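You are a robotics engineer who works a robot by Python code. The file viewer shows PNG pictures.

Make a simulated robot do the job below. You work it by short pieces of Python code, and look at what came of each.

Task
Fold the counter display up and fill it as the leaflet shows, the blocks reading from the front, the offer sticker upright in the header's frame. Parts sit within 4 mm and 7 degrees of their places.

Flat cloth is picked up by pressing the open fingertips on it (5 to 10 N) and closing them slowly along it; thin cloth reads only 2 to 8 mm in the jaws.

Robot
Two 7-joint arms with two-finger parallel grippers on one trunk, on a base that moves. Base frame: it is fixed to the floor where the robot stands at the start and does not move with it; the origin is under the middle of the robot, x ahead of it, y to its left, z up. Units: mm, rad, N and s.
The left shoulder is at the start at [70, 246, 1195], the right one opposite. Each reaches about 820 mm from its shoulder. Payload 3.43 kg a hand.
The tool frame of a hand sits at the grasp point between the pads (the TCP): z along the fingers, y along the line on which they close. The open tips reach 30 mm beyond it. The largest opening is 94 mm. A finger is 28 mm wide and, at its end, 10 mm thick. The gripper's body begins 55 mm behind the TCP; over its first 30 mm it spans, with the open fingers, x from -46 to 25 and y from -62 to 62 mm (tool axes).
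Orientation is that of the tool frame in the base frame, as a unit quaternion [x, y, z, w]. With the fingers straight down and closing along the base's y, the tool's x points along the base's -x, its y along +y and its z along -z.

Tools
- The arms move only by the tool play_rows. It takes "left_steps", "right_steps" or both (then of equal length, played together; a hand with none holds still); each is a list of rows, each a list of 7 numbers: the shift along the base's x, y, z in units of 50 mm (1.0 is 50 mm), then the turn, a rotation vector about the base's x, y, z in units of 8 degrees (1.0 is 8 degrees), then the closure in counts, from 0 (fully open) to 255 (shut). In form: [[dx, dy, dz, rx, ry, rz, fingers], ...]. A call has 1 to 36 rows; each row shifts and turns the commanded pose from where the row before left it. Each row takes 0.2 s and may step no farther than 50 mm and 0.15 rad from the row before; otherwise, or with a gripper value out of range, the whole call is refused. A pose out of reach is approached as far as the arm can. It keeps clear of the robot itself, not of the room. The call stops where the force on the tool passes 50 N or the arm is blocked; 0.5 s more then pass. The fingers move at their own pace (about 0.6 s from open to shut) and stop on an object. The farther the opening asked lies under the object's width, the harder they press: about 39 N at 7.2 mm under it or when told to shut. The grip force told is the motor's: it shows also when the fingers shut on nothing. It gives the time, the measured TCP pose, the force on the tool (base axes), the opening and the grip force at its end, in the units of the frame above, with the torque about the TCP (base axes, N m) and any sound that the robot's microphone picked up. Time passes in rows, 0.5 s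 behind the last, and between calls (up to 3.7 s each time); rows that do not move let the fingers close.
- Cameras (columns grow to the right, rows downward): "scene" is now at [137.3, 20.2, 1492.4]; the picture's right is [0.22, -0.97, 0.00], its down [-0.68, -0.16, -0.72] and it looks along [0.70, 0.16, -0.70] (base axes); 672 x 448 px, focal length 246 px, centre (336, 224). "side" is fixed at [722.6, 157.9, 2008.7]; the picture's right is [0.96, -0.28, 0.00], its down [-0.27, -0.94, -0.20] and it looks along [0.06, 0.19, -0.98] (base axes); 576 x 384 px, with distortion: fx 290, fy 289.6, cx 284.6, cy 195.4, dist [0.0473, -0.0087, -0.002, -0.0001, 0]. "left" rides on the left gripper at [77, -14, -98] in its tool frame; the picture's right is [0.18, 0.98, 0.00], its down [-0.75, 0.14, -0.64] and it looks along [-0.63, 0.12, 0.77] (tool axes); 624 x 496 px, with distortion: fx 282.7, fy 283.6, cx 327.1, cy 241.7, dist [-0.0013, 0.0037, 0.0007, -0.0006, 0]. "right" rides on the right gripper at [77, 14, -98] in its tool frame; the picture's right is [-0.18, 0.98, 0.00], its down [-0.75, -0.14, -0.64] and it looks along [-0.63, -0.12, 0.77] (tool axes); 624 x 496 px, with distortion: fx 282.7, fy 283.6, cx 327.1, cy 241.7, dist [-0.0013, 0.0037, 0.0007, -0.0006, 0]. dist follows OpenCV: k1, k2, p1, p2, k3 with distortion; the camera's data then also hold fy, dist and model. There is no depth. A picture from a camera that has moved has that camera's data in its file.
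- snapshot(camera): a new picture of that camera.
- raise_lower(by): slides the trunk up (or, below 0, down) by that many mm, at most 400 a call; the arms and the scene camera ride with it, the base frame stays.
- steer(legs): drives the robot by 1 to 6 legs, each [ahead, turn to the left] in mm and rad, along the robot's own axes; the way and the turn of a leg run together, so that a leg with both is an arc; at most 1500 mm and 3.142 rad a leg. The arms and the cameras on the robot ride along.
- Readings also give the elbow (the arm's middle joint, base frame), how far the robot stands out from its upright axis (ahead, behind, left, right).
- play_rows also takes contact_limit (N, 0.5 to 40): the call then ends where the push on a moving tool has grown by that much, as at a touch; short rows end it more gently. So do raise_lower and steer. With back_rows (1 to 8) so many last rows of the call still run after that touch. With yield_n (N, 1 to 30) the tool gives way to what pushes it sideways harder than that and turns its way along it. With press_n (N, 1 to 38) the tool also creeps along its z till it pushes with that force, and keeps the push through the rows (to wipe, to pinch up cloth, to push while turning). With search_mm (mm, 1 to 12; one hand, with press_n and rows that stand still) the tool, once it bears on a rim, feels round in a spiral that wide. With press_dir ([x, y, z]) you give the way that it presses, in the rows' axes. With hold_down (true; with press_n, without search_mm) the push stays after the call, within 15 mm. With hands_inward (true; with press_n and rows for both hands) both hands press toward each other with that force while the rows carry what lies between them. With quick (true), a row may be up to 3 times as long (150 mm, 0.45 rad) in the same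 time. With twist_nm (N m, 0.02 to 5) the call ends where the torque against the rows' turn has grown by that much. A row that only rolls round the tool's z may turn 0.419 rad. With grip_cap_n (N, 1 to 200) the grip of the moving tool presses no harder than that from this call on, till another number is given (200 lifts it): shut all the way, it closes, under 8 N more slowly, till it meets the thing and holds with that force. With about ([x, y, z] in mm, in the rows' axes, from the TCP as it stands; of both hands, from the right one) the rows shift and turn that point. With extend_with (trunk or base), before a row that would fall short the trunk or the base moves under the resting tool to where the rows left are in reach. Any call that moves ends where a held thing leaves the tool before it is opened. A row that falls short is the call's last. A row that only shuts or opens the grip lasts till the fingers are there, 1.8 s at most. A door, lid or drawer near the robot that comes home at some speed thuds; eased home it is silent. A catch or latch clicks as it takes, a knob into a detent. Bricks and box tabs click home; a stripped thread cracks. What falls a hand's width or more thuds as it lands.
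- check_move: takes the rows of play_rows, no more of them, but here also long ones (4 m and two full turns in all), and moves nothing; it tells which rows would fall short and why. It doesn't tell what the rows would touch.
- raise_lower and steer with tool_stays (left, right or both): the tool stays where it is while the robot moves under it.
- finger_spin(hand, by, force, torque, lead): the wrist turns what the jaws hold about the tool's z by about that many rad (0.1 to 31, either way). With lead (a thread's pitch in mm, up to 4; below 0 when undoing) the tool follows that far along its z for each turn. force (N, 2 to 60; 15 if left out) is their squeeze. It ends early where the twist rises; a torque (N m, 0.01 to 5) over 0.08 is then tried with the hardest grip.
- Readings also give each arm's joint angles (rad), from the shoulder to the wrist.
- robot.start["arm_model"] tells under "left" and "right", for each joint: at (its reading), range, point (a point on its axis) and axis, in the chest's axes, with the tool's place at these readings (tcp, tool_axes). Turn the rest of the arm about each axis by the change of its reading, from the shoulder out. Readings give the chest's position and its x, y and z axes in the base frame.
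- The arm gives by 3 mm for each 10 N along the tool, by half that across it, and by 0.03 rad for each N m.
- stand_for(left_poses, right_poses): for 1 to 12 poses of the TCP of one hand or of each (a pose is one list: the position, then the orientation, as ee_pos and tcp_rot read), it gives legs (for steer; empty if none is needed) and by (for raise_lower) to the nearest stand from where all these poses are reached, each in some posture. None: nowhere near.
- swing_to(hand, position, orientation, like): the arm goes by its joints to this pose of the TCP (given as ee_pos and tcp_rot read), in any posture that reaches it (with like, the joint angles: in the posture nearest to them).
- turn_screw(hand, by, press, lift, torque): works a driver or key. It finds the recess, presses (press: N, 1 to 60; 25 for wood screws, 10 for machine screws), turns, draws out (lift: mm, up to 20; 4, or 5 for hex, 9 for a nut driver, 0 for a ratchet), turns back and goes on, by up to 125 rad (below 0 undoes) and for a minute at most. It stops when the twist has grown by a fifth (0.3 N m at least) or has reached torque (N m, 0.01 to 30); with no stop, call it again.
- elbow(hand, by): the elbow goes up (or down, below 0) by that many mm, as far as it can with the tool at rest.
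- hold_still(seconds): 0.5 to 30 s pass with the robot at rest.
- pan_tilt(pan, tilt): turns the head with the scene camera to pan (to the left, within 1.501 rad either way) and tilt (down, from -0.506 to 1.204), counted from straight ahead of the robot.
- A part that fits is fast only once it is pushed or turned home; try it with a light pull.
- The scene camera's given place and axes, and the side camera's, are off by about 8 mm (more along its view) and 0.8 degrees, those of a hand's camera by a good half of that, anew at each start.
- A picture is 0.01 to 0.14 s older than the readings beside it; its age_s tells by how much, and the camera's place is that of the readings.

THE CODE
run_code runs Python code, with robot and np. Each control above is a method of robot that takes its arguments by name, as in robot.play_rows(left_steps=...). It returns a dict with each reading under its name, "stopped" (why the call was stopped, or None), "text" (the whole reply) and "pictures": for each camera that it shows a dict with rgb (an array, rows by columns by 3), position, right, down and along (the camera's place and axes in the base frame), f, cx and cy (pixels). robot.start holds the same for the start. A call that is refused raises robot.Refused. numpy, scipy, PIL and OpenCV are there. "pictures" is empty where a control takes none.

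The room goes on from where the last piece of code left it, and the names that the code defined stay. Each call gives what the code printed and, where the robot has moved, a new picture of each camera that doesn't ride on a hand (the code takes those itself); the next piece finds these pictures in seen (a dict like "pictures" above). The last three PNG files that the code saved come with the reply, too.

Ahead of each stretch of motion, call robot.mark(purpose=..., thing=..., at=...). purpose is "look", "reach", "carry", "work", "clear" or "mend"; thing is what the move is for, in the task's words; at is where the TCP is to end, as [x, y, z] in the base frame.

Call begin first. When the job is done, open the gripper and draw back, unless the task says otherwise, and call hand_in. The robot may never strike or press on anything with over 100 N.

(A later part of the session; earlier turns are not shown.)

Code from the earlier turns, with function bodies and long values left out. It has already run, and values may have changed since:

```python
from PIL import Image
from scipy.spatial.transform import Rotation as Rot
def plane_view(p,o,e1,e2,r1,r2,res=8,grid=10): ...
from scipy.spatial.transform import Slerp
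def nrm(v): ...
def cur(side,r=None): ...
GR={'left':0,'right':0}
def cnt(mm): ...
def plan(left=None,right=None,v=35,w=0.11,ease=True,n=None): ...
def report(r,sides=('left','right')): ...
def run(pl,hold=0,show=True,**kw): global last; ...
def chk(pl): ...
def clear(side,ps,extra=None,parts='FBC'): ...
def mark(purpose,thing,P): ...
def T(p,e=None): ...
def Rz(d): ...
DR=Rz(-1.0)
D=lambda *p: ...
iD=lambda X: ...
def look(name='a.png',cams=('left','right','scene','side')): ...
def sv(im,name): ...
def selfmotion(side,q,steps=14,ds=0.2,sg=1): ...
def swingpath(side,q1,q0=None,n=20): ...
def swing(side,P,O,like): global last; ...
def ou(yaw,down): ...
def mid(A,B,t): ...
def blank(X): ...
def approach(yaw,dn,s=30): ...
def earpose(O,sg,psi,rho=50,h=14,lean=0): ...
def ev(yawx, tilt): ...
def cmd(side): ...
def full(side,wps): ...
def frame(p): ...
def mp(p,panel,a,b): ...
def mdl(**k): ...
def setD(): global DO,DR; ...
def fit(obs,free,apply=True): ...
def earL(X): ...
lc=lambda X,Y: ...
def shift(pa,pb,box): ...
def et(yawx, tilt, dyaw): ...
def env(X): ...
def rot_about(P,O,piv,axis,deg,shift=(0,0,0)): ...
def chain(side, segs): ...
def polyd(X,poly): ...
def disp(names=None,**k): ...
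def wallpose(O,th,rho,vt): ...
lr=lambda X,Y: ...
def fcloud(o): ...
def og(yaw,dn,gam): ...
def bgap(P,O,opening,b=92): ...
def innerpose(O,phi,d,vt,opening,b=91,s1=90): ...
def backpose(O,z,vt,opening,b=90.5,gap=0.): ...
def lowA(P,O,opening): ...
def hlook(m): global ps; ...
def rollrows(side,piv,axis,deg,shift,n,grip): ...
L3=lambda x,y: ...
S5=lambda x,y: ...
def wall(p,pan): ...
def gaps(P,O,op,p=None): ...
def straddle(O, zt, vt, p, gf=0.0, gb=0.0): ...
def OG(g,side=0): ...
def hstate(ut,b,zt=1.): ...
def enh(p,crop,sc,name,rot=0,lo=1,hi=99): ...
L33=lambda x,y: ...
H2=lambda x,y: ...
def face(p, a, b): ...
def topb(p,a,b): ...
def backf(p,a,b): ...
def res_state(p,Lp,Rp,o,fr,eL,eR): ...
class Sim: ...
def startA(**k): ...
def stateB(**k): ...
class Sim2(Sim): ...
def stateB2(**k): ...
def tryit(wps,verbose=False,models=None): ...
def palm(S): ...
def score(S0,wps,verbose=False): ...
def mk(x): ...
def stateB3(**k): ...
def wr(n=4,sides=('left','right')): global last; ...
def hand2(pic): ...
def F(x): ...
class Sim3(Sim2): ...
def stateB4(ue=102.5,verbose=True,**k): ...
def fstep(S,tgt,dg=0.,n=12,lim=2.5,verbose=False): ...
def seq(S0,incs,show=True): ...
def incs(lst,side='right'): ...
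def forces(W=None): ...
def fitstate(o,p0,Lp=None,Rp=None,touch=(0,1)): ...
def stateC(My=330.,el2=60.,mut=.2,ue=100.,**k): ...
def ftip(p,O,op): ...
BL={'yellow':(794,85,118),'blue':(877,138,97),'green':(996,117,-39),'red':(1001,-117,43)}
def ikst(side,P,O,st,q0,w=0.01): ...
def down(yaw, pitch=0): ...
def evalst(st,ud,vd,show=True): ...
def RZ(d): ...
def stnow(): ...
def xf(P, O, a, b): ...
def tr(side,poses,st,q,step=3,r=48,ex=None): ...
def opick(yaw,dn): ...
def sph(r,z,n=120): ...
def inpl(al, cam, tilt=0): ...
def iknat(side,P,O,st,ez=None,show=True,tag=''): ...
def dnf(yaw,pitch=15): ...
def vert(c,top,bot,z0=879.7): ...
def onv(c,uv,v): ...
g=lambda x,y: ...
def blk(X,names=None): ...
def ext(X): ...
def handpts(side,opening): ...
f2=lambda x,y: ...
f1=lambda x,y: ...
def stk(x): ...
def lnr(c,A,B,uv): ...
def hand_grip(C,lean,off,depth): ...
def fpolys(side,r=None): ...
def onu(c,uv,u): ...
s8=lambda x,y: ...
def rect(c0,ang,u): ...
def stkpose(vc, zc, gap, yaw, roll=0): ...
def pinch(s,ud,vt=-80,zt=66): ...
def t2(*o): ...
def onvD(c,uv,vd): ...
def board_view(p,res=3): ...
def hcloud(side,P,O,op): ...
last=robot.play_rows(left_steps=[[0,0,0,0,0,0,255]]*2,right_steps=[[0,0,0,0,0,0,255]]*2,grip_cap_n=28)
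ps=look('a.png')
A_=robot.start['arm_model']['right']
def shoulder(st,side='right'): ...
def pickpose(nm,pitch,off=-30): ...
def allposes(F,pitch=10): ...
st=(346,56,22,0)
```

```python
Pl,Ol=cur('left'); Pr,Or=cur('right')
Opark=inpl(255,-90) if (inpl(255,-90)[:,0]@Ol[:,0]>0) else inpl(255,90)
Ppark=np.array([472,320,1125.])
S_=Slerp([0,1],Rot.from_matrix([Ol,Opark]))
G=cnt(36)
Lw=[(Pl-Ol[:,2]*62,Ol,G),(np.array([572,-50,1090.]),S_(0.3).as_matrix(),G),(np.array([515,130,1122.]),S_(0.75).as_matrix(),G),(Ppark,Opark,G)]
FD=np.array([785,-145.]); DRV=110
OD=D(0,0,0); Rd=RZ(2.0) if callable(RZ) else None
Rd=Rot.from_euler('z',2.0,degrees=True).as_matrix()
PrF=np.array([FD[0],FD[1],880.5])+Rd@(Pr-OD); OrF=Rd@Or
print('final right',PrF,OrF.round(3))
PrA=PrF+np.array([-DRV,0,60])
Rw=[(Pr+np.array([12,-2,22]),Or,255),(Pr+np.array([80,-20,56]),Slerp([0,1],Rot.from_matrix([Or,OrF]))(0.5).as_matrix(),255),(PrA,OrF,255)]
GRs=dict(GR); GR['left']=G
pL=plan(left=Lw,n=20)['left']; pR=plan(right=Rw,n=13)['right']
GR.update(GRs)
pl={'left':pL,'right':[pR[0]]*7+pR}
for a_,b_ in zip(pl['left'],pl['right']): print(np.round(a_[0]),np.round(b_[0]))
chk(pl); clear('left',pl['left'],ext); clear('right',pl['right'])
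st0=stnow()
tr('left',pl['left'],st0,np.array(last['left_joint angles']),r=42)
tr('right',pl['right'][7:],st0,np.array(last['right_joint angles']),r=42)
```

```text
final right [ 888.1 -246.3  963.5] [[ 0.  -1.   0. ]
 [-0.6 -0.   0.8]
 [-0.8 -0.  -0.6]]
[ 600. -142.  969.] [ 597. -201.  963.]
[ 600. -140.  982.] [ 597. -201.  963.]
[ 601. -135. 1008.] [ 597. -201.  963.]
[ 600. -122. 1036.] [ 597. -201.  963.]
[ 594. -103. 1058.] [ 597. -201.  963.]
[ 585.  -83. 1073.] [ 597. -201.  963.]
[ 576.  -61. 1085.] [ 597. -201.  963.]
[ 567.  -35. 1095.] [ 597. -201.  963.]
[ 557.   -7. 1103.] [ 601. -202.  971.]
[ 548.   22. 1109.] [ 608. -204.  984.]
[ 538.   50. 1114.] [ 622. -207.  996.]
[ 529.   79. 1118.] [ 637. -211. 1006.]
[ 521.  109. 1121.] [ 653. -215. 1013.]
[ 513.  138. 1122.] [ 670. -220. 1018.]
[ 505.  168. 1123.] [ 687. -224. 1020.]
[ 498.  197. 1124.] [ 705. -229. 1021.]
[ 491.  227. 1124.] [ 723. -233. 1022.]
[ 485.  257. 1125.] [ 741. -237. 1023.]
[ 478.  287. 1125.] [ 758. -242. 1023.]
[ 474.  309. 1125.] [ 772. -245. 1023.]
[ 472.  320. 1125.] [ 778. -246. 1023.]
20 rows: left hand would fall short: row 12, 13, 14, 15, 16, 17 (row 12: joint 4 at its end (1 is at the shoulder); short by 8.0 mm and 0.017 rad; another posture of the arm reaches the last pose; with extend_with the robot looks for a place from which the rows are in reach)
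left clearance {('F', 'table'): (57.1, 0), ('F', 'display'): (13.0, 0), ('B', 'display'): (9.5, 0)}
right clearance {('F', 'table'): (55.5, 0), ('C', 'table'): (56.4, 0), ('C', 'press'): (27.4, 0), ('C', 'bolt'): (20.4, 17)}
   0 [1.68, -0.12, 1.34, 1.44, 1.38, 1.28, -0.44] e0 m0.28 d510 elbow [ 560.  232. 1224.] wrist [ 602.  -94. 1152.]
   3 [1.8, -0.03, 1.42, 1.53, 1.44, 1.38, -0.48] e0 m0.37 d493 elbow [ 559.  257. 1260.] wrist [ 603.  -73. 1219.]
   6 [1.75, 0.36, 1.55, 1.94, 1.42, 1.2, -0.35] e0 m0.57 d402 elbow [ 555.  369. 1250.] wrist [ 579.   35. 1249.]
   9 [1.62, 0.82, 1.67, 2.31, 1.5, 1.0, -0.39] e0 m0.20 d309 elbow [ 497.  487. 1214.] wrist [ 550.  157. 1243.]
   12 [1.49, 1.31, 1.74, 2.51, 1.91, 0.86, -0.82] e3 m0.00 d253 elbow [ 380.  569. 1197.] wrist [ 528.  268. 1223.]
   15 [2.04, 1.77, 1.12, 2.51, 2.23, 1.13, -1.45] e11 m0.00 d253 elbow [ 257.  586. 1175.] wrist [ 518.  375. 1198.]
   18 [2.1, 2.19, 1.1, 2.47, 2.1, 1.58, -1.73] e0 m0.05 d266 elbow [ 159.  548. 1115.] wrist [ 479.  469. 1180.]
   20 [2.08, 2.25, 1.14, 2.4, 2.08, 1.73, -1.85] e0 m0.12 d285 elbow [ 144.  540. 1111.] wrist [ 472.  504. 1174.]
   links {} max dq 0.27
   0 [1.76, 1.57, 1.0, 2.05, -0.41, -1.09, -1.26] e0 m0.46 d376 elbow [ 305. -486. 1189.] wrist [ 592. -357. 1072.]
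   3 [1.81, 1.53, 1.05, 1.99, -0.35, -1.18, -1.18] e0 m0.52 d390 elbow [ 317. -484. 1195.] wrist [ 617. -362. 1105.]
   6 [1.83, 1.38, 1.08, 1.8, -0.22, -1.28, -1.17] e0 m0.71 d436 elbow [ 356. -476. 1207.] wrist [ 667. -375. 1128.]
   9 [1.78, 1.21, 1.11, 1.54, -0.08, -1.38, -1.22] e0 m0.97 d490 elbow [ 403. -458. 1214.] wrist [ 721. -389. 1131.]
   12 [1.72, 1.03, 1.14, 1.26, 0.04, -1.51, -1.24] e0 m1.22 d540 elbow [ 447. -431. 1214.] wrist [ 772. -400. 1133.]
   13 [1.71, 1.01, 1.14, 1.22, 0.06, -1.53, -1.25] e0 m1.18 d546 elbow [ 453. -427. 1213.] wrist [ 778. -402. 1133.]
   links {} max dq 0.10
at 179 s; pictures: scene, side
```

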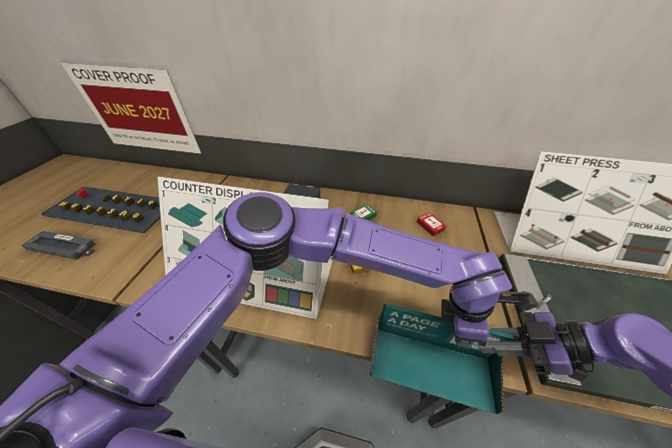

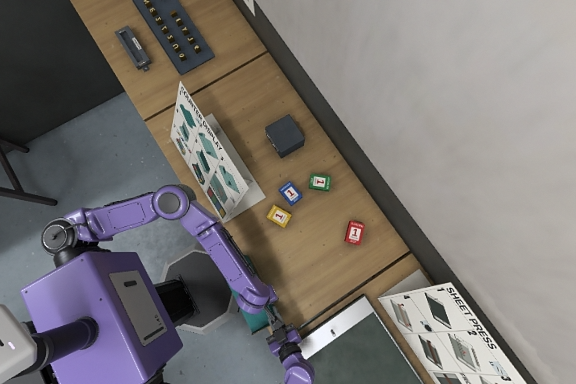

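```python
Opark=inpl(212,-90) if (inpl(212,-90)[:,0]@Ol[:,0]>0) else inpl(212,90)
Ppark=np.array([528,100,1140.])
S_=Slerp([0,1],Rot.from_matrix([Ol,Opark]))
Lw=[(Pl-Ol[:,2]*62,Ol,G),(np.array([575,-40,1098.]),S_(0.5).as_matrix(),G),(Ppark,Opark,G)]
GRs=dict(GR); GR['left']=G
pL=plan(left=Lw,n=15)['left']; pR=plan(right=Rw,n=13)['right']
GR.update(GRs)
pl={'left':pL+[pL[-1]]*3,'right':[pR[0]]*5+pR}
print(len(pl['left']),len(pl['right']))
for a_,b_ in zip(pl['left'],pl['right']): print(np.round(a_[0]),np.round(b_[0]))
chk(pl); clear('left',pl['left'],ext)
qL=tr('left',pl['left'],st0,np.array(last['left_joint angles']),r=42,step=5)
for st in [(317,50,0,4),(330,51,11,4),(346,56,22,4)]:
    P_,O_=xf(Ppark,Opark,st0,st); print(st,P_.round())
    clear('left',[(P_,O_,G)],ext); tr('left',[(P_,O_,G)],st,np.array(qL),r=55)
```

```text
19 19
[ 600. -142.  969.] [ 597. -201.  963.]
[ 600. -141.  980.] [ 597. -201.  963.]
[ 601. -137. 1000.] [ 597. -201.  963.]
[ 601. -128. 1024.] [ 597. -201.  963.]
[ 599. -116. 1045.] [ 597. -201.  963.]
[ 594.  -98. 1062.] [ 597. -201.  963.]
[ 588.  -79. 1076.] [ 601. -202.  971.]
[ 581.  -59. 1089.] [ 608. -204.  984.]
[ 574.  -37. 1099.] [ 622. -207.  996.]
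[ 567.  -16. 1109.] [ 637. -211. 1006.]
[ 560.    6. 1118.] [ 653. -215. 1013.]
[ 553.   29. 1126.] [ 670. -220. 1018.]
[ 545.   51. 1132.] [ 687. -224. 1020.]
[ 537.   74. 1137.] [ 705. -229. 1021.]
[ 531.   92. 1139.] [ 723. -233. 1022.]
[ 528.  100. 1140.] [ 741. -237. 1023.]
[ 528.  100. 1140.] [ 758. -242. 1023.]
[ 528.  100. 1140.] [ 772. -245. 1023.]
[ 528.  100. 1140.] [ 778. -246. 1023.]
18 rows: every row is in reach
left clearance {('F', 'table'): (57.1, 0), ('F', 'display'): (13.0, 0), ('B', 'display'): (9.5, 0)}
   0 [1.68, -0.12, 1.34, 1.44, 1.38, 1.28, -0.44] e0 m0.28 d510 elbow [ 560.  232. 1224.] wrist [ 602.  -94. 1152.]
   5 [1.83, 0.08, 1.46, 1.65, 1.45, 1.38, -0.46] e0 m0.48 d467 elbow [ 559.  290. 1271.] wrist [ 596.  -42. 1244.]
   10 [1.85, 0.56, 1.59, 2.11, 1.5, 1.33, -0.4] e0 m0.40 d360 elbow [ 528.  426. 1272.] wrist [ 561.   92. 1287.]
   15 [1.84, 1.0, 1.69, 2.39, 1.62, 1.35, -0.54] e0 m0.12 d287 elbow [ 452.  524. 1251.] wrist [ 528.  201. 1301.]
   18 [1.84, 1.0, 1.69, 2.39, 1.62, 1.35, -0.54] e0 m0.12 d287 elbow [ 452.  524. 1251.] wrist [ 528.  201. 1301.]
   links {} max dq 0.11
(317, 50, 0, 4) [ 638.  100. 1140.]
left clearance {('B', 'board'): (53.2, 0)}
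   0 [1.84, 1.0, 1.69, 2.39, 1.62, 1.35, -0.54] e0 m0.12 d287 elbow [ 561.  524. 1251.] wrist [ 638.  201. 1301.]
   links {} max dq 0.00
(330, 51, 11, 4) [ 635.  162. 1140.]
left clearance {('F', 'board'): (38.6, 0), ('B', 'board'): (56.9, 0)}
   0 [1.84, 1.0, 1.69, 2.39, 1.62, 1.35, -0.54] e0 m0.12 d287 elbow [ 479.  563. 1251.] wrist [ 616.  260. 1301.]
   links {} max dq 0.00
(346, 56, 22, 4) [ 625.  223. 1140.]
left clearance {('F', 'board'): (47.0, 0)}
   0 [1.84, 1.0, 1.69, 2.39, 1.62, 1.35, -0.54] e0 m0.12 d287 elbow [ 395.  587. 1251.] wrist [ 587.  316. 1301.]
   links {} max dq 0.00
at 179 s; pictures: scene, side
```

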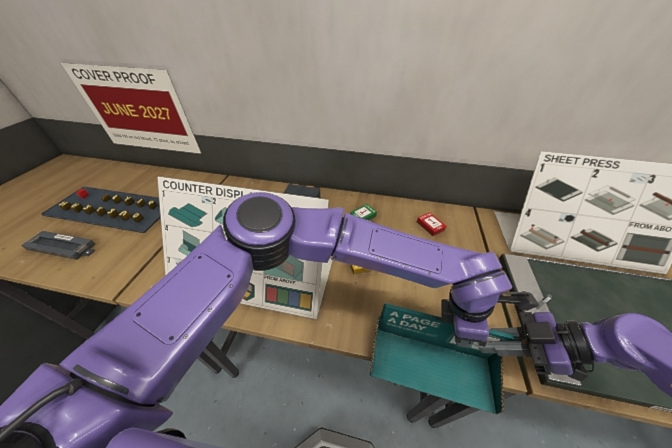

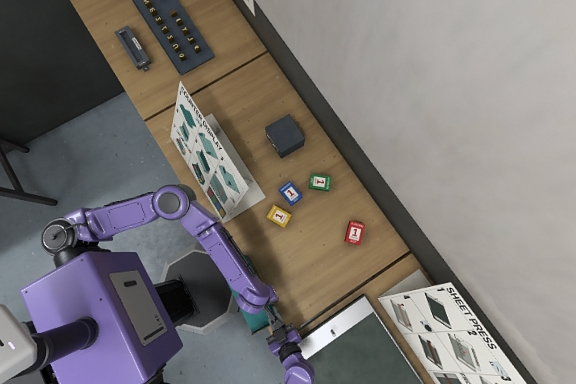

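```python
Ppark=np.array([528,100,1162.])
Lw=[(Pl-Ol[:,2]*62,Ol,G),(np.array([575,-40,1108.]),S_(0.5).as_matrix(),G),(Ppark,Opark,G)]
mark('clear','offer sticker',Ppark)
last=robot.play_rows(left_steps=[[0,0,0,0,0,0,cnt(30)]],grip_cap_n=200); GR['left']=cnt(30); report(last)
if last['stopped'] is None:
    Pl,Ol=cur('left')
    pl=plan(left=Lw,n=14)
    run(pl)
ps=look('a.png')
Lc,Rc,Sc=T(ps['left']),T(ps['right']),T(ps['scene'])
Image.fromarray(ps['left']['rgb']).resize((1248,992),Image.BICUBIC).save('b.png')
sv(plane_view(Sc,D(100,0,0),-DR[:,1],DR[:,2],(0,135),(0,135),res=7,grid=10),'c.png')
```

```text
t 179.2 stopped: None
  left TCP [ 602.7 -142.6  968.6] tip [ 602.4 -150.3  939.6] z [-0.011, -0.257, -0.966] x [-0.032, -0.966, 0.257] F [0.1 0.7 0.5] M [-0.01, -0.02, 0.0] open 29.6 gf 0.1 q [1.68, -0.13, 1.34, 1.43, 1.38, 1.28, -0.44]
  right TCP [ 597.1 -203.2  964. ] tip [ 597.9 -178.6  946.8] z [0.027, 0.819, -0.573] x [-0.018, -0.572, -0.82] F [ 0.8 -0.6  1.2] M [0.01, 0.05, 0.01] open 13.5 gf 22.8 q [1.76, 1.57, 1.0, 2.05, -0.41, -1.1, -1.26]
  >> left_mean force: [-1.18, 0.04, -0.29]
  >> right_mean force: [1.57, 0.36, 0.53]
  >> left joints allow a turn about the tool's z of: [2.443, -3.491]
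t 182.5 stopped: None
  left TCP [ 525.9   99.7 1163.7] tip [ 526.1   83.8 1138.3] z [0.006, -0.531, -0.847] x [0.001, -0.847, 0.531] F [0.5 0.5 0.4] M [-0.01, -0.04, -0.01] open 35.4 gf 0.1 q [1.87, 0.99, 1.73, 2.37, 1.66, 1.39, -0.54]
  right TCP [ 596.9 -202.8  964. ] tip [ 597.7 -178.2  946.8] z [0.025, 0.818, -0.574] x [-0.018, -0.574, -0.819] F [0.1 0.4 0.5] M [0.04, 0.03, 0.03] open 13.5 gf 23.4 q [1.76, 1.57, 1.0, 2.05, -0.41, -1.1, -1.26]
  >> left joints allow a turn about the tool's z of: [2.443, -3.491]
at 182 s; pictures: scene, side, b.png, c.png
```

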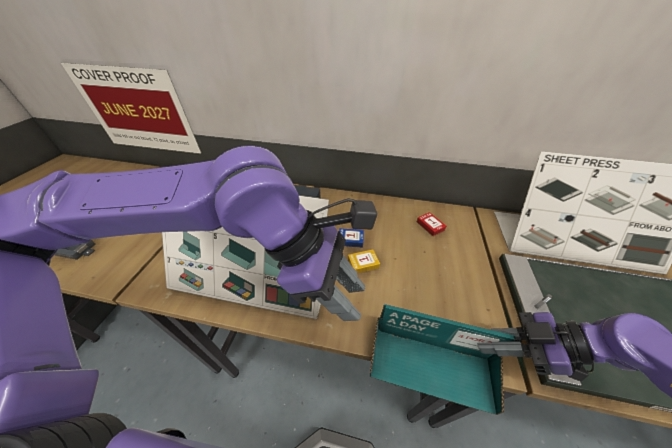

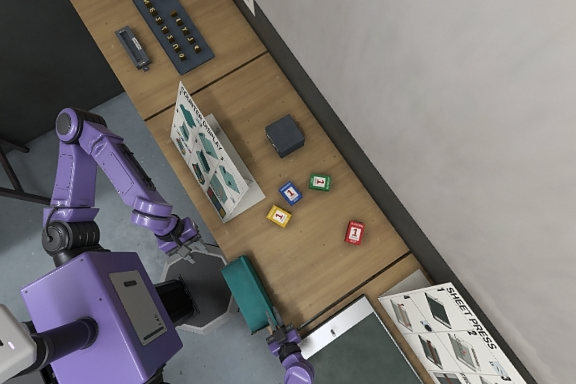

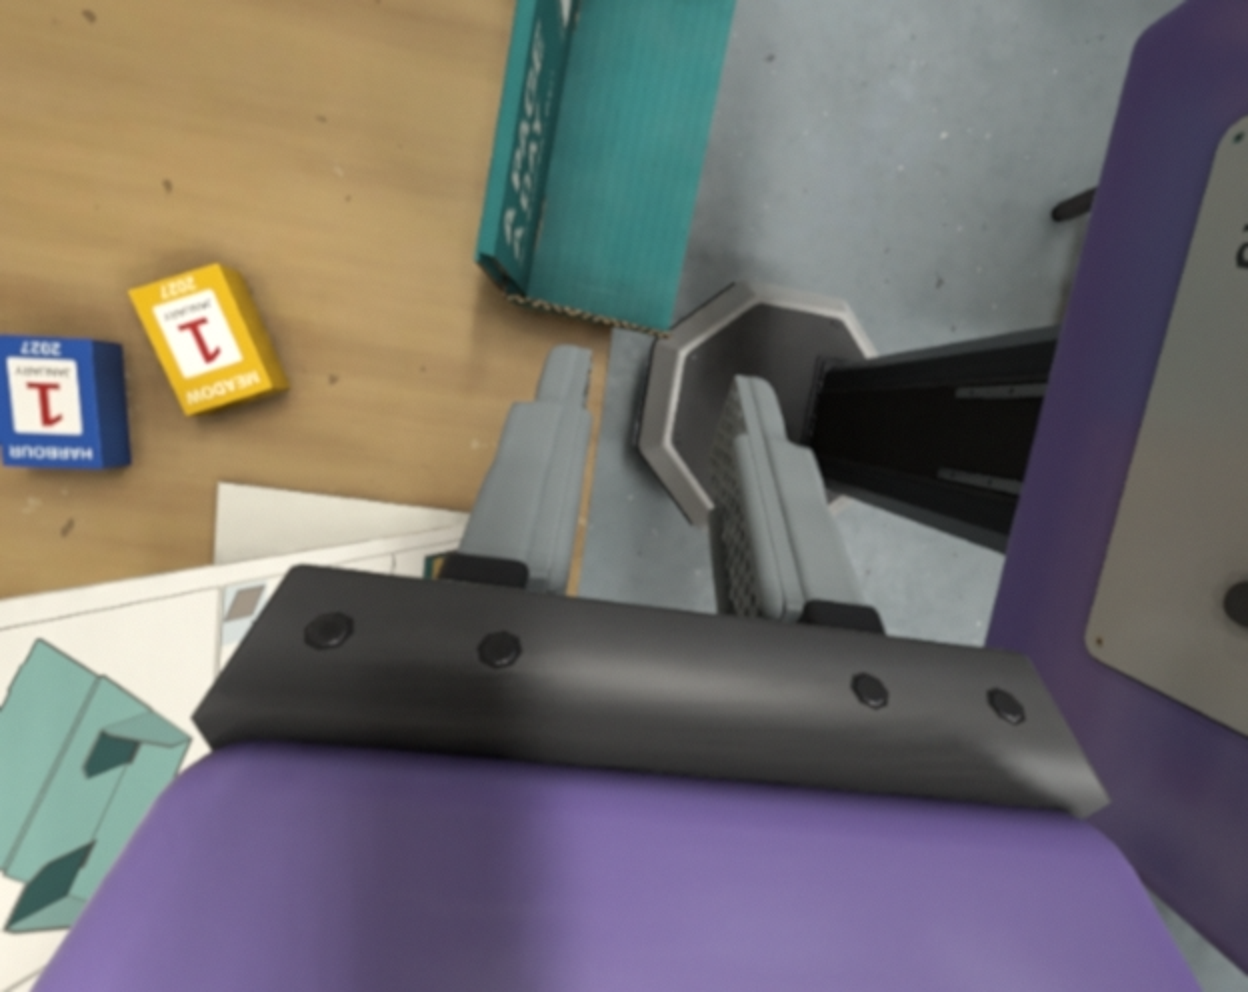

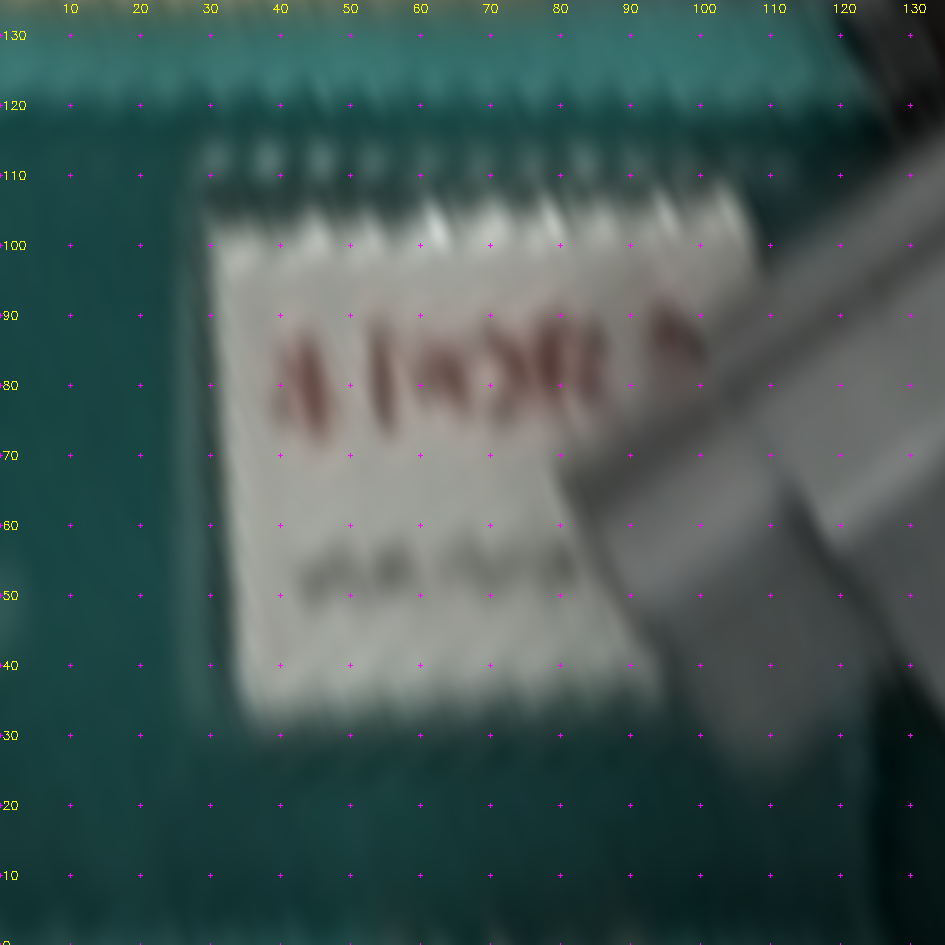

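```python
LBLK=ps
Pr,Or=cur('right')
PrF=np.array([FD[0],FD[1],880.5])+Rd@(Pr-OD); OrF=Rd@Or
PrA=PrF+np.array([-DRV,0,60])
GRIPD=(iD(Pr),DR.T@Or)   # hand in display frame
Rw=[(Pr+np.array([10,-1,20]),Or,255),(Pr+np.array([80,-20,56]),Slerp([0,1],Rot.from_matrix([Or,OrF]))(0.5).as_matrix(),255),(PrA,OrF,255)]
pl=plan(right=Rw,n=14)
mark('carry','counter display',PrF)
run(pl)
ps=look('a.png')
Image.fromarray(np.hstack([ps['left']['rgb'],ps['right']['rgb'][::-1,::-1]])).save('b.png')
```

```text
t 185.7 stopped: None
  left TCP [ 526.2   99.4 1163.5] tip [ 526.4   83.4 1138.1] z [0.005, -0.533, -0.846] x [0.003, -0.846, 0.533] F [-0.2  0.7  0.4] M [0.03, 0.0, 0.0] open 35.4 gf 0.1 q [1.87, 0.98, 1.73, 2.37, 1.66, 1.39, -0.54]
  right TCP [ 777.6 -247.3 1026. ] tip [ 777.6 -222.8 1008.7] z [0.001, 0.817, -0.576] x [0.007, -0.576, -0.817] F [-0.9  0.2 -0.3] M [-0.05, 0.01, 0.01] open 13.5 gf 22.9 q [1.74, 1.0, 1.1, 1.22, 0.08, -1.53, -1.26]
  >> right joints allow a turn about the tool's z of: [4.712, -1.92]
at 186 s; pictures: scene, side, b.png
```

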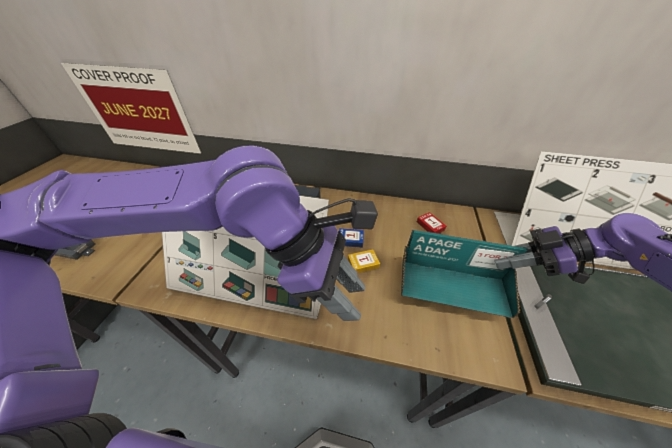

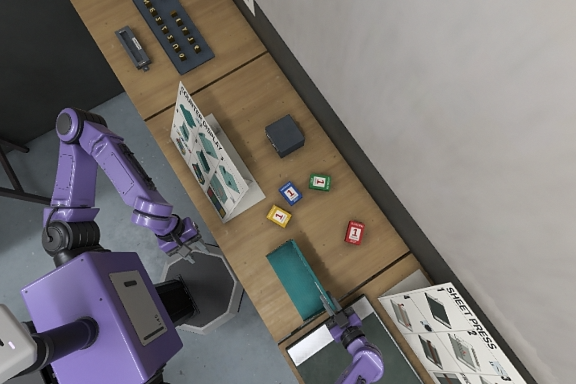

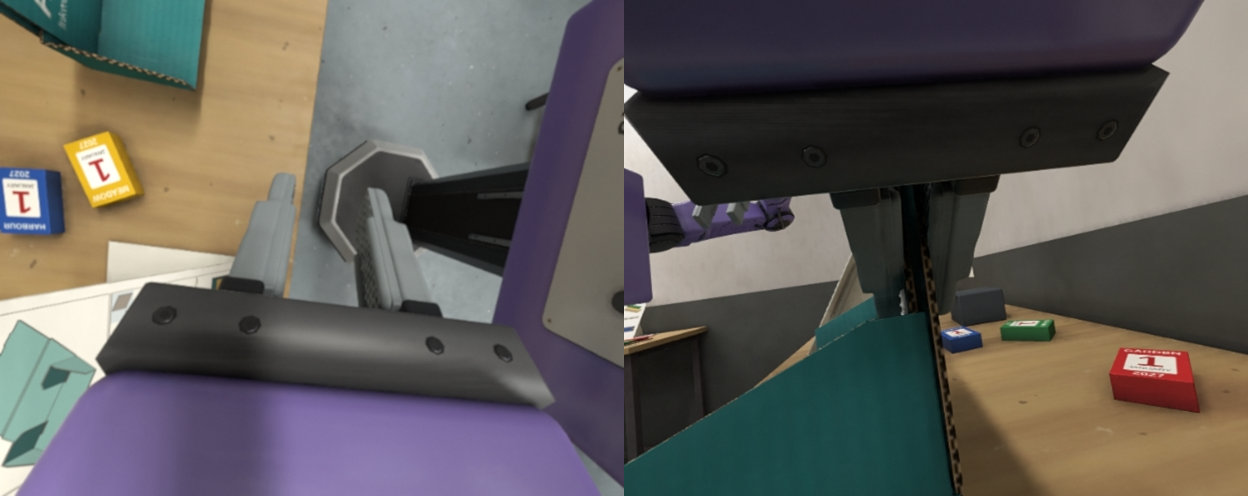

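```python
a_=LBLK['right']['rgb'].astype(int); b_=ps['right']['rgb'].astype(int)
Image.fromarray(np.hstack([LBLK['right']['rgb'][0:320,220:520],ps['right']['rgb'][0:320,220:520]])).resize((1200,640),Image.BICUBIC).save('b.png')
mark('carry','counter display',PrF)
last=robot.steer(legs=[[110,0.002]]); report(last); print(stnow())
ps=look('a.png')
Image.fromarray(np.hstack([ps['left']['rgb'],ps['right']['rgb'][::-1,::-1]])).save('c.png')
```

```text
t 187.6 stopped: None
  left TCP [ 633.2  102.  1163.4] tip [ 633.4   86.1 1138. ] z [0.009, -0.53, -0.848] x [0.003, -0.848, 0.53] F [-0.6 -0.3 -0.4] M [-0.04, -0.02, 0.02] open 35.4 gf 0.2 q [1.87, 0.98, 1.73, 2.37, 1.66, 1.39, -0.54]
  right TCP [ 884.6 -244.1 1025.6] tip [ 884.6 -219.6 1008.3] z [-0.003, 0.818, -0.576] x [0.011, -0.575, -0.818] F [ 0.   0.5 -0.1] M [-0.04, 0.01, 0.01] open 13.5 gf 23.2 q [1.74, 1.0, 1.1, 1.22, 0.08, -1.53, -1.26]
(np.float64(313.4699182562724), np.float64(50.77548964220715), np.float64(0.14003956490049801), np.float64(3.799999999999727))
at 188 s; pictures: scene, side, b.png, c.png
```

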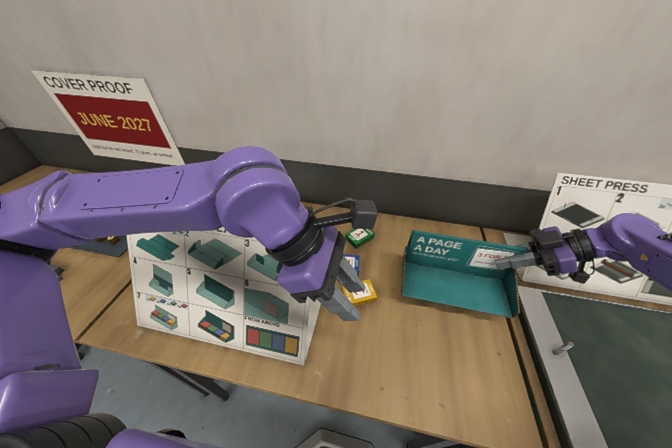

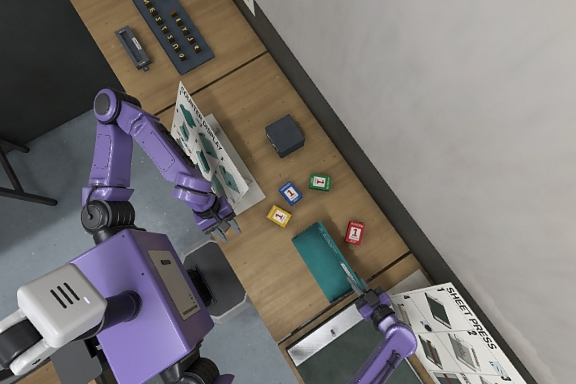

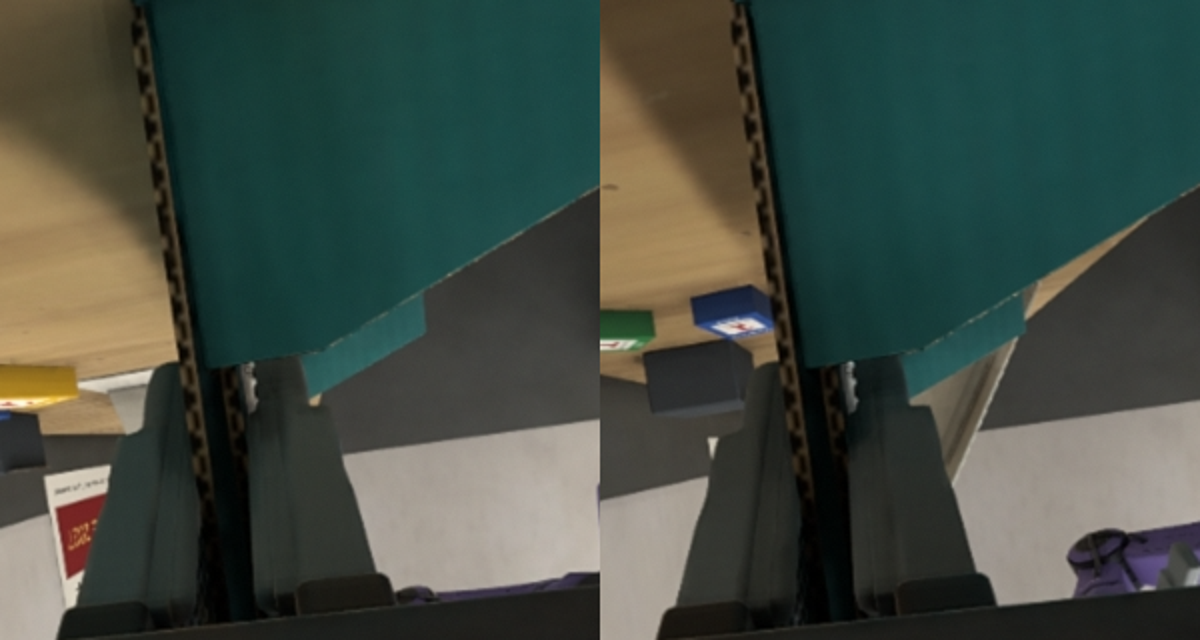

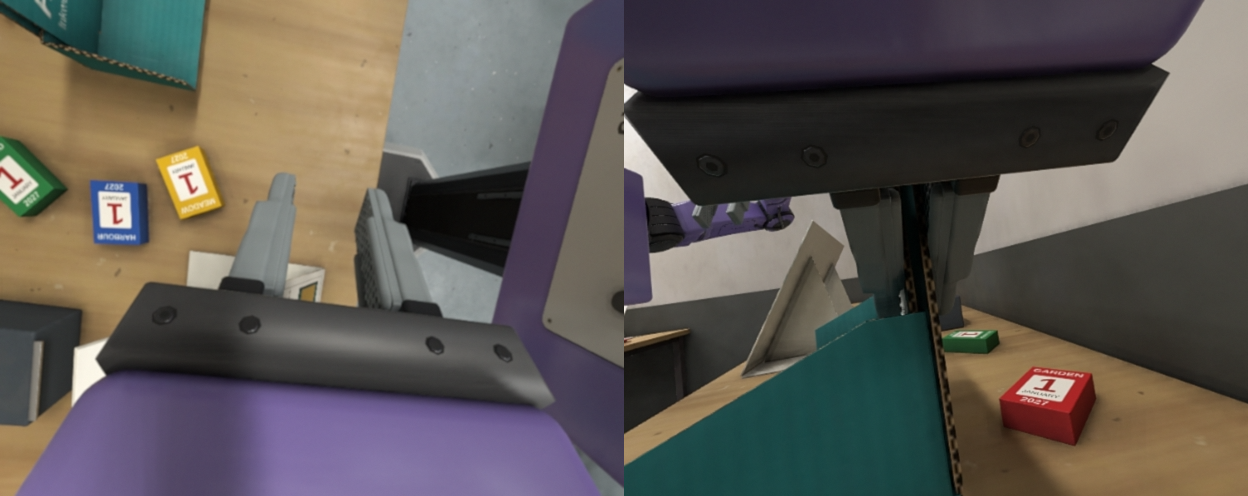

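```python
LB2=ps
Pr,Or=cur('right')
Pdn=np.array([887.0,-245.5,963.6])
pl=plan(right=[(Pr+(Pdn-Pr)*0.85,OrF,255),(Pdn,OrF,255)],n=8)
print([w[0].round(1).tolist() for w in pl['right']])
clear('right',pl['right'])
mark('carry','counter display',Pdn)
run(pl,hold=2)
ps=look('a.png')
Image.fromarray(np.hstack([ps['left']['rgb'],ps['right']['rgb'][::-1,::-1]])).save('c.png')
```

```text
[[884.6, -244.1, 1025.6], [884.8, -244.2, 1021.2], [885.1, -244.4, 1013.0], [885.5, -244.6, 1003.3], [885.9, -244.8, 993.6], [886.2, -245.0, 983.9], [886.6, -245.3, 974.3], [886.9, -245.4, 967.0], [887.0, -245.5, 963.6]]
right clearance {('F', 'board2'): (25.8, 8), ('B', 'board2'): (-11.5, 8), ('C', 'board2'): (30.3, 8), ('C', 'press'): (27.8, 8), ('F', 'table'): (55.9, 8), ('C', 'table'): (56.8, 8)}
t 189.6 stopped: None
  left TCP [ 634.3  100.9 1163.1] tip [ 634.5   85.  1137.7] z [0.006, -0.53, -0.848] x [0.004, -0.848, 0.53] F [0.5 0.3 0.1] M [0.0, 0.0, 0.0] open 35.4 gf 0.1 q [1.87, 0.98, 1.73, 2.37, 1.66, 1.39, -0.54]
  right TCP [ 888.2 -246.1  964.6] tip [ 888.1 -221.6  947.3] z [-0.004, 0.818, -0.576] x [-0.001, -0.576, -0.818] F [0.1 1.1 2.1] M [0.1, -0.04, -0.04] open 13.5 gf 22.6 q [1.61, 0.95, 1.09, 1.13, 0.11, -1.48, -1.4]
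  >> left_mean force: [-0.1, 0.4, -0.14]
  >> right_mean force: [0.0, 0.27, 1.83]
  >> right joints allow a turn about the tool's z of: [4.712, -1.745]
at 190 s; pictures: scene, side, c.png
```

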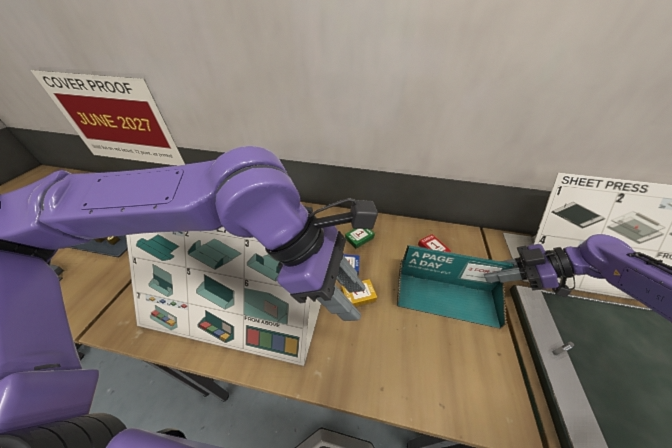

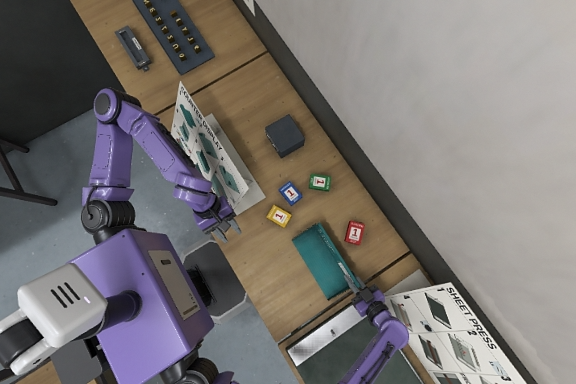

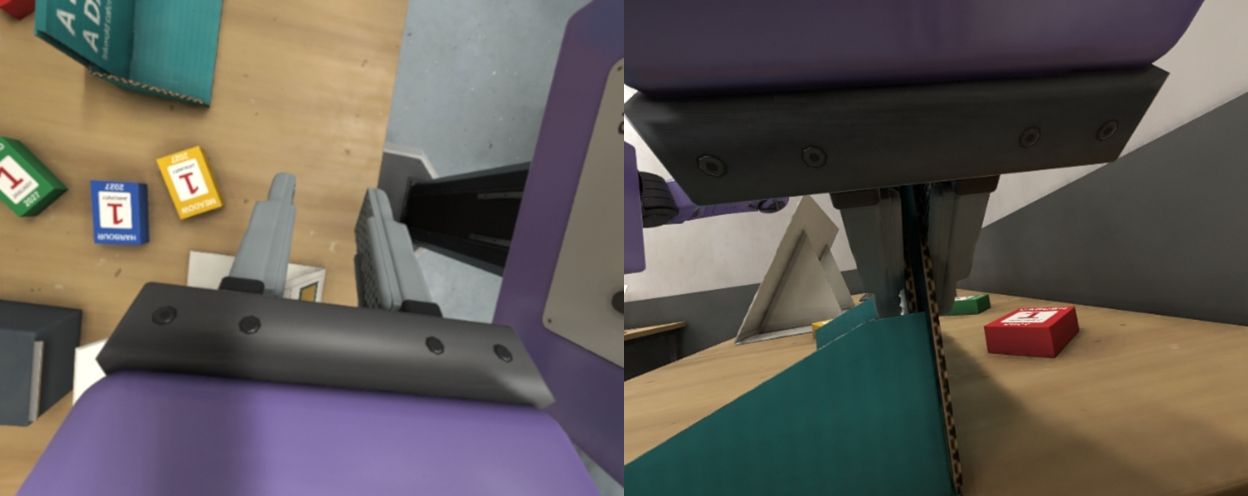

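```python
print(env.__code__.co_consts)
Image.fromarray(ps['side']['rgb'][255:384,330:500]).resize((170*6,129*6),Image.BICUBIC).save('a.png')
Image.fromarray(LBLK['side']['rgb'][255:384,330:500]).resize((170*6,129*6),Image.BICUBIC).save('b.png')
Image.fromarray(LBLK['scene']['rgb'][130:300,480:672]).resize((192*5,170*5),Image.BICUBIC).save('c.png')
```

```text
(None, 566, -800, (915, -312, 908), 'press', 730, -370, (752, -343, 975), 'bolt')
at 190 s; pictures: a.png, b.png, c.png
```

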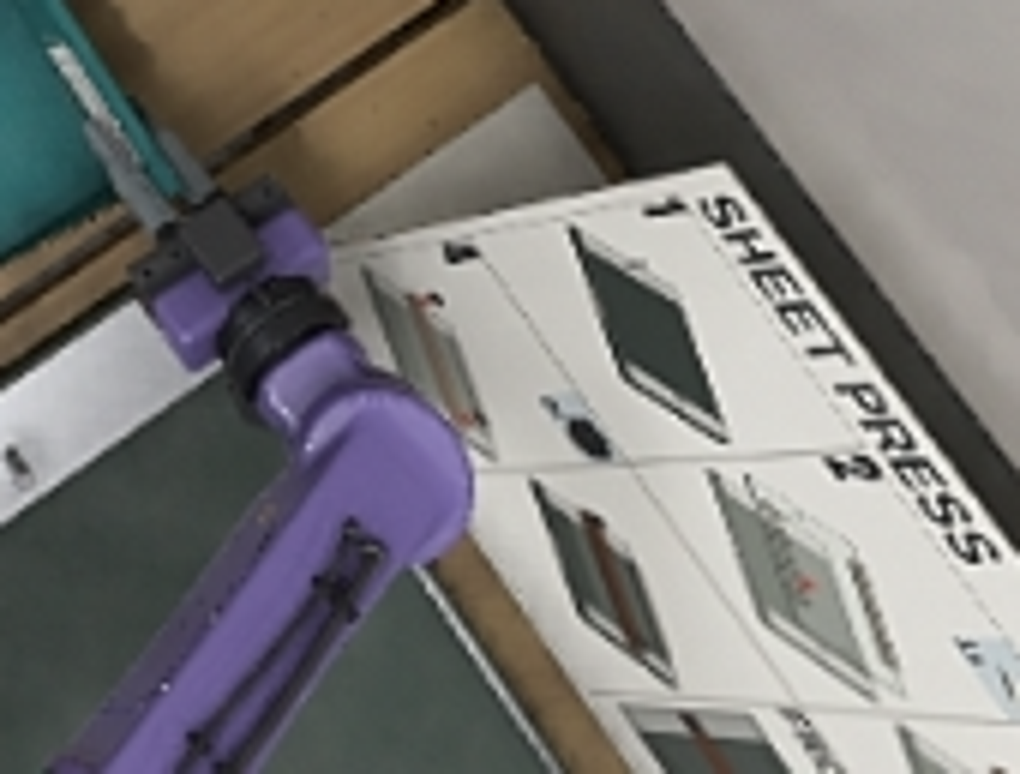

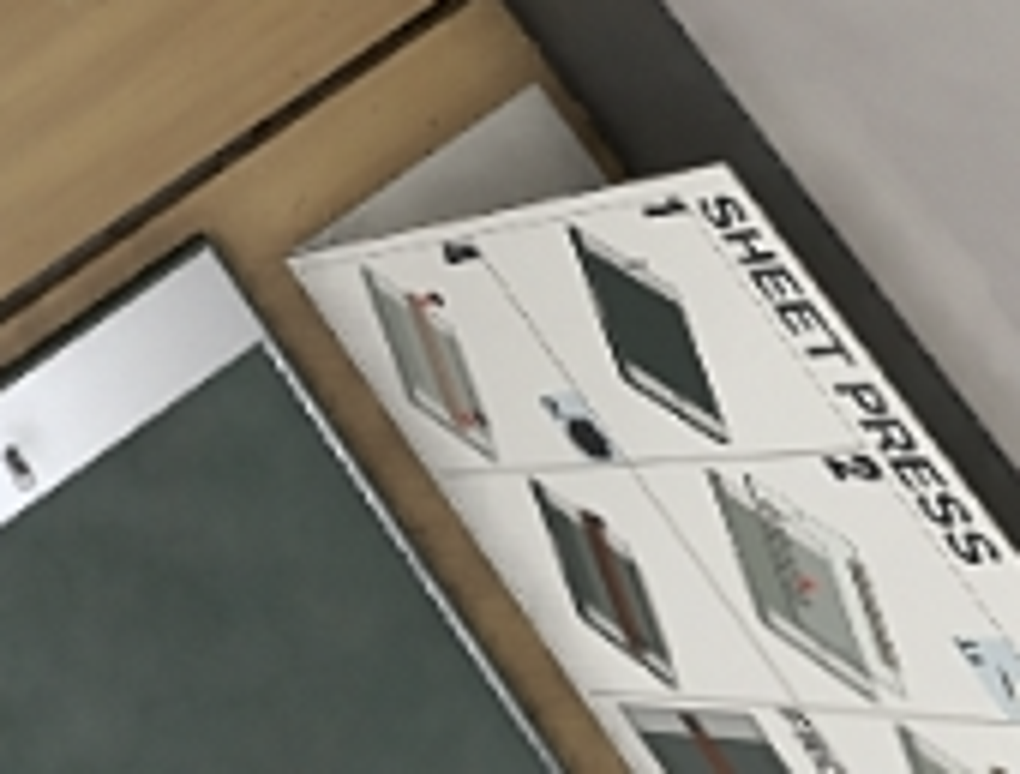

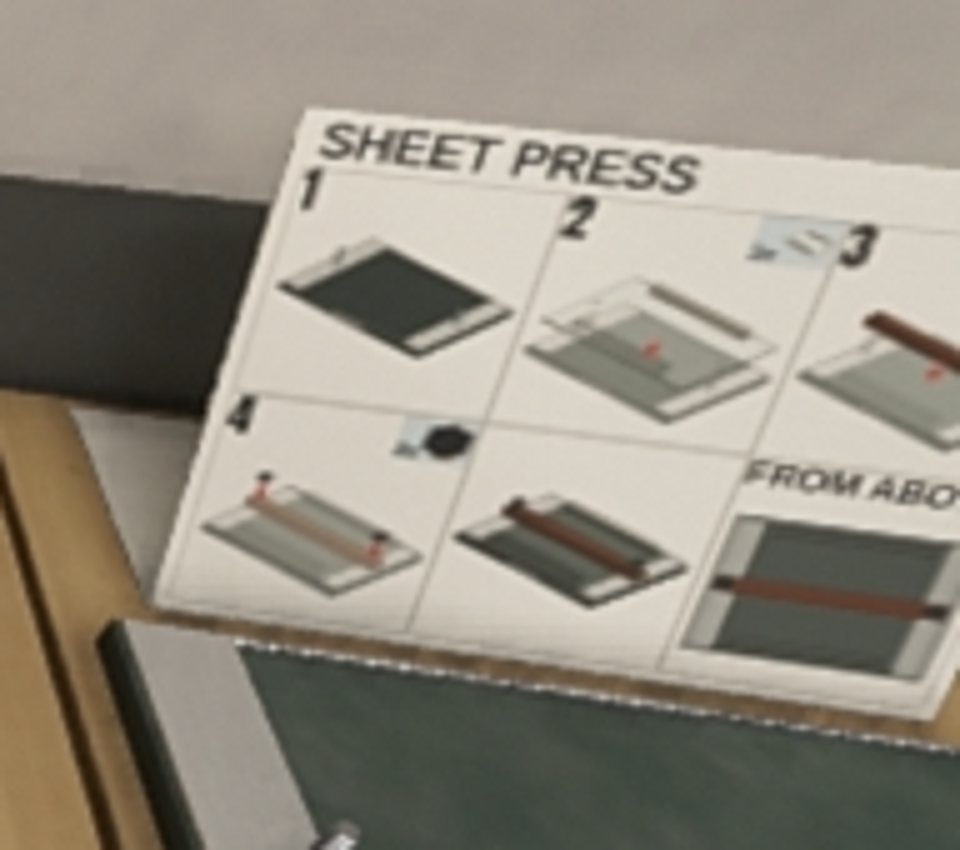

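```python
Sd=T(LBLK['side']); Sc=T(LBLK['scene'])
b2b=t2((Sd,(330+287/6-.5,255+260/6-.5)),(Sc,(480+152/5-.5,130+603/5-.5)))
b2t=t2((Sd,(330+724/6-.5,255+160/6-.5)),(Sc,(480+305/5-.5,130+108/5-.5)))
print(b2b,b2t)
Pr,Or=cur('right')
hc=hcloud('right',Pr,Or,14)
e_=nrm((b2t[0]-b2b[0])*[1,0,1]); n_=np.array([-e_[2],0,e_[0]])
print('hand to board2 plane',((hc-b2b[0])@n_).min())
Lc=T(ps['left'])
sv(plane_view(Lc,np.array([0,0,902.5]),np.array([0,-1.,0]),np.array([1.,0,0]),(-220,0),(720,1070),res=3.5,grid=20),'a.png')
sv(plane_view(T(LBLK['left']),np.array([0,0,902.5]),np.array([0,-1.,0]),np.array([1.,0,0]),(-220,0),(720,1070),res=3.5,grid=20),'b.png')
sv(plane_view(T(ps['side']),np.array([0,0,902.5]),np.array([0,-1.,0]),np.array([1.,0,0]),(-220,300),(720,1070),res=2.5,grid=20),'c.png')
```

```text
(array([ 939.3, -352.3,  891.5]), [array([0. , 0.3]), array([-0.3, -0.1])]) (array([1090. , -348.7, 1148.4]), [array([0.1, 0.4]), array([-0.5, -0.1])])
hand to board2 plane 43.3586661613331
at 190 s; pictures: a.png, b.png, c.png
```

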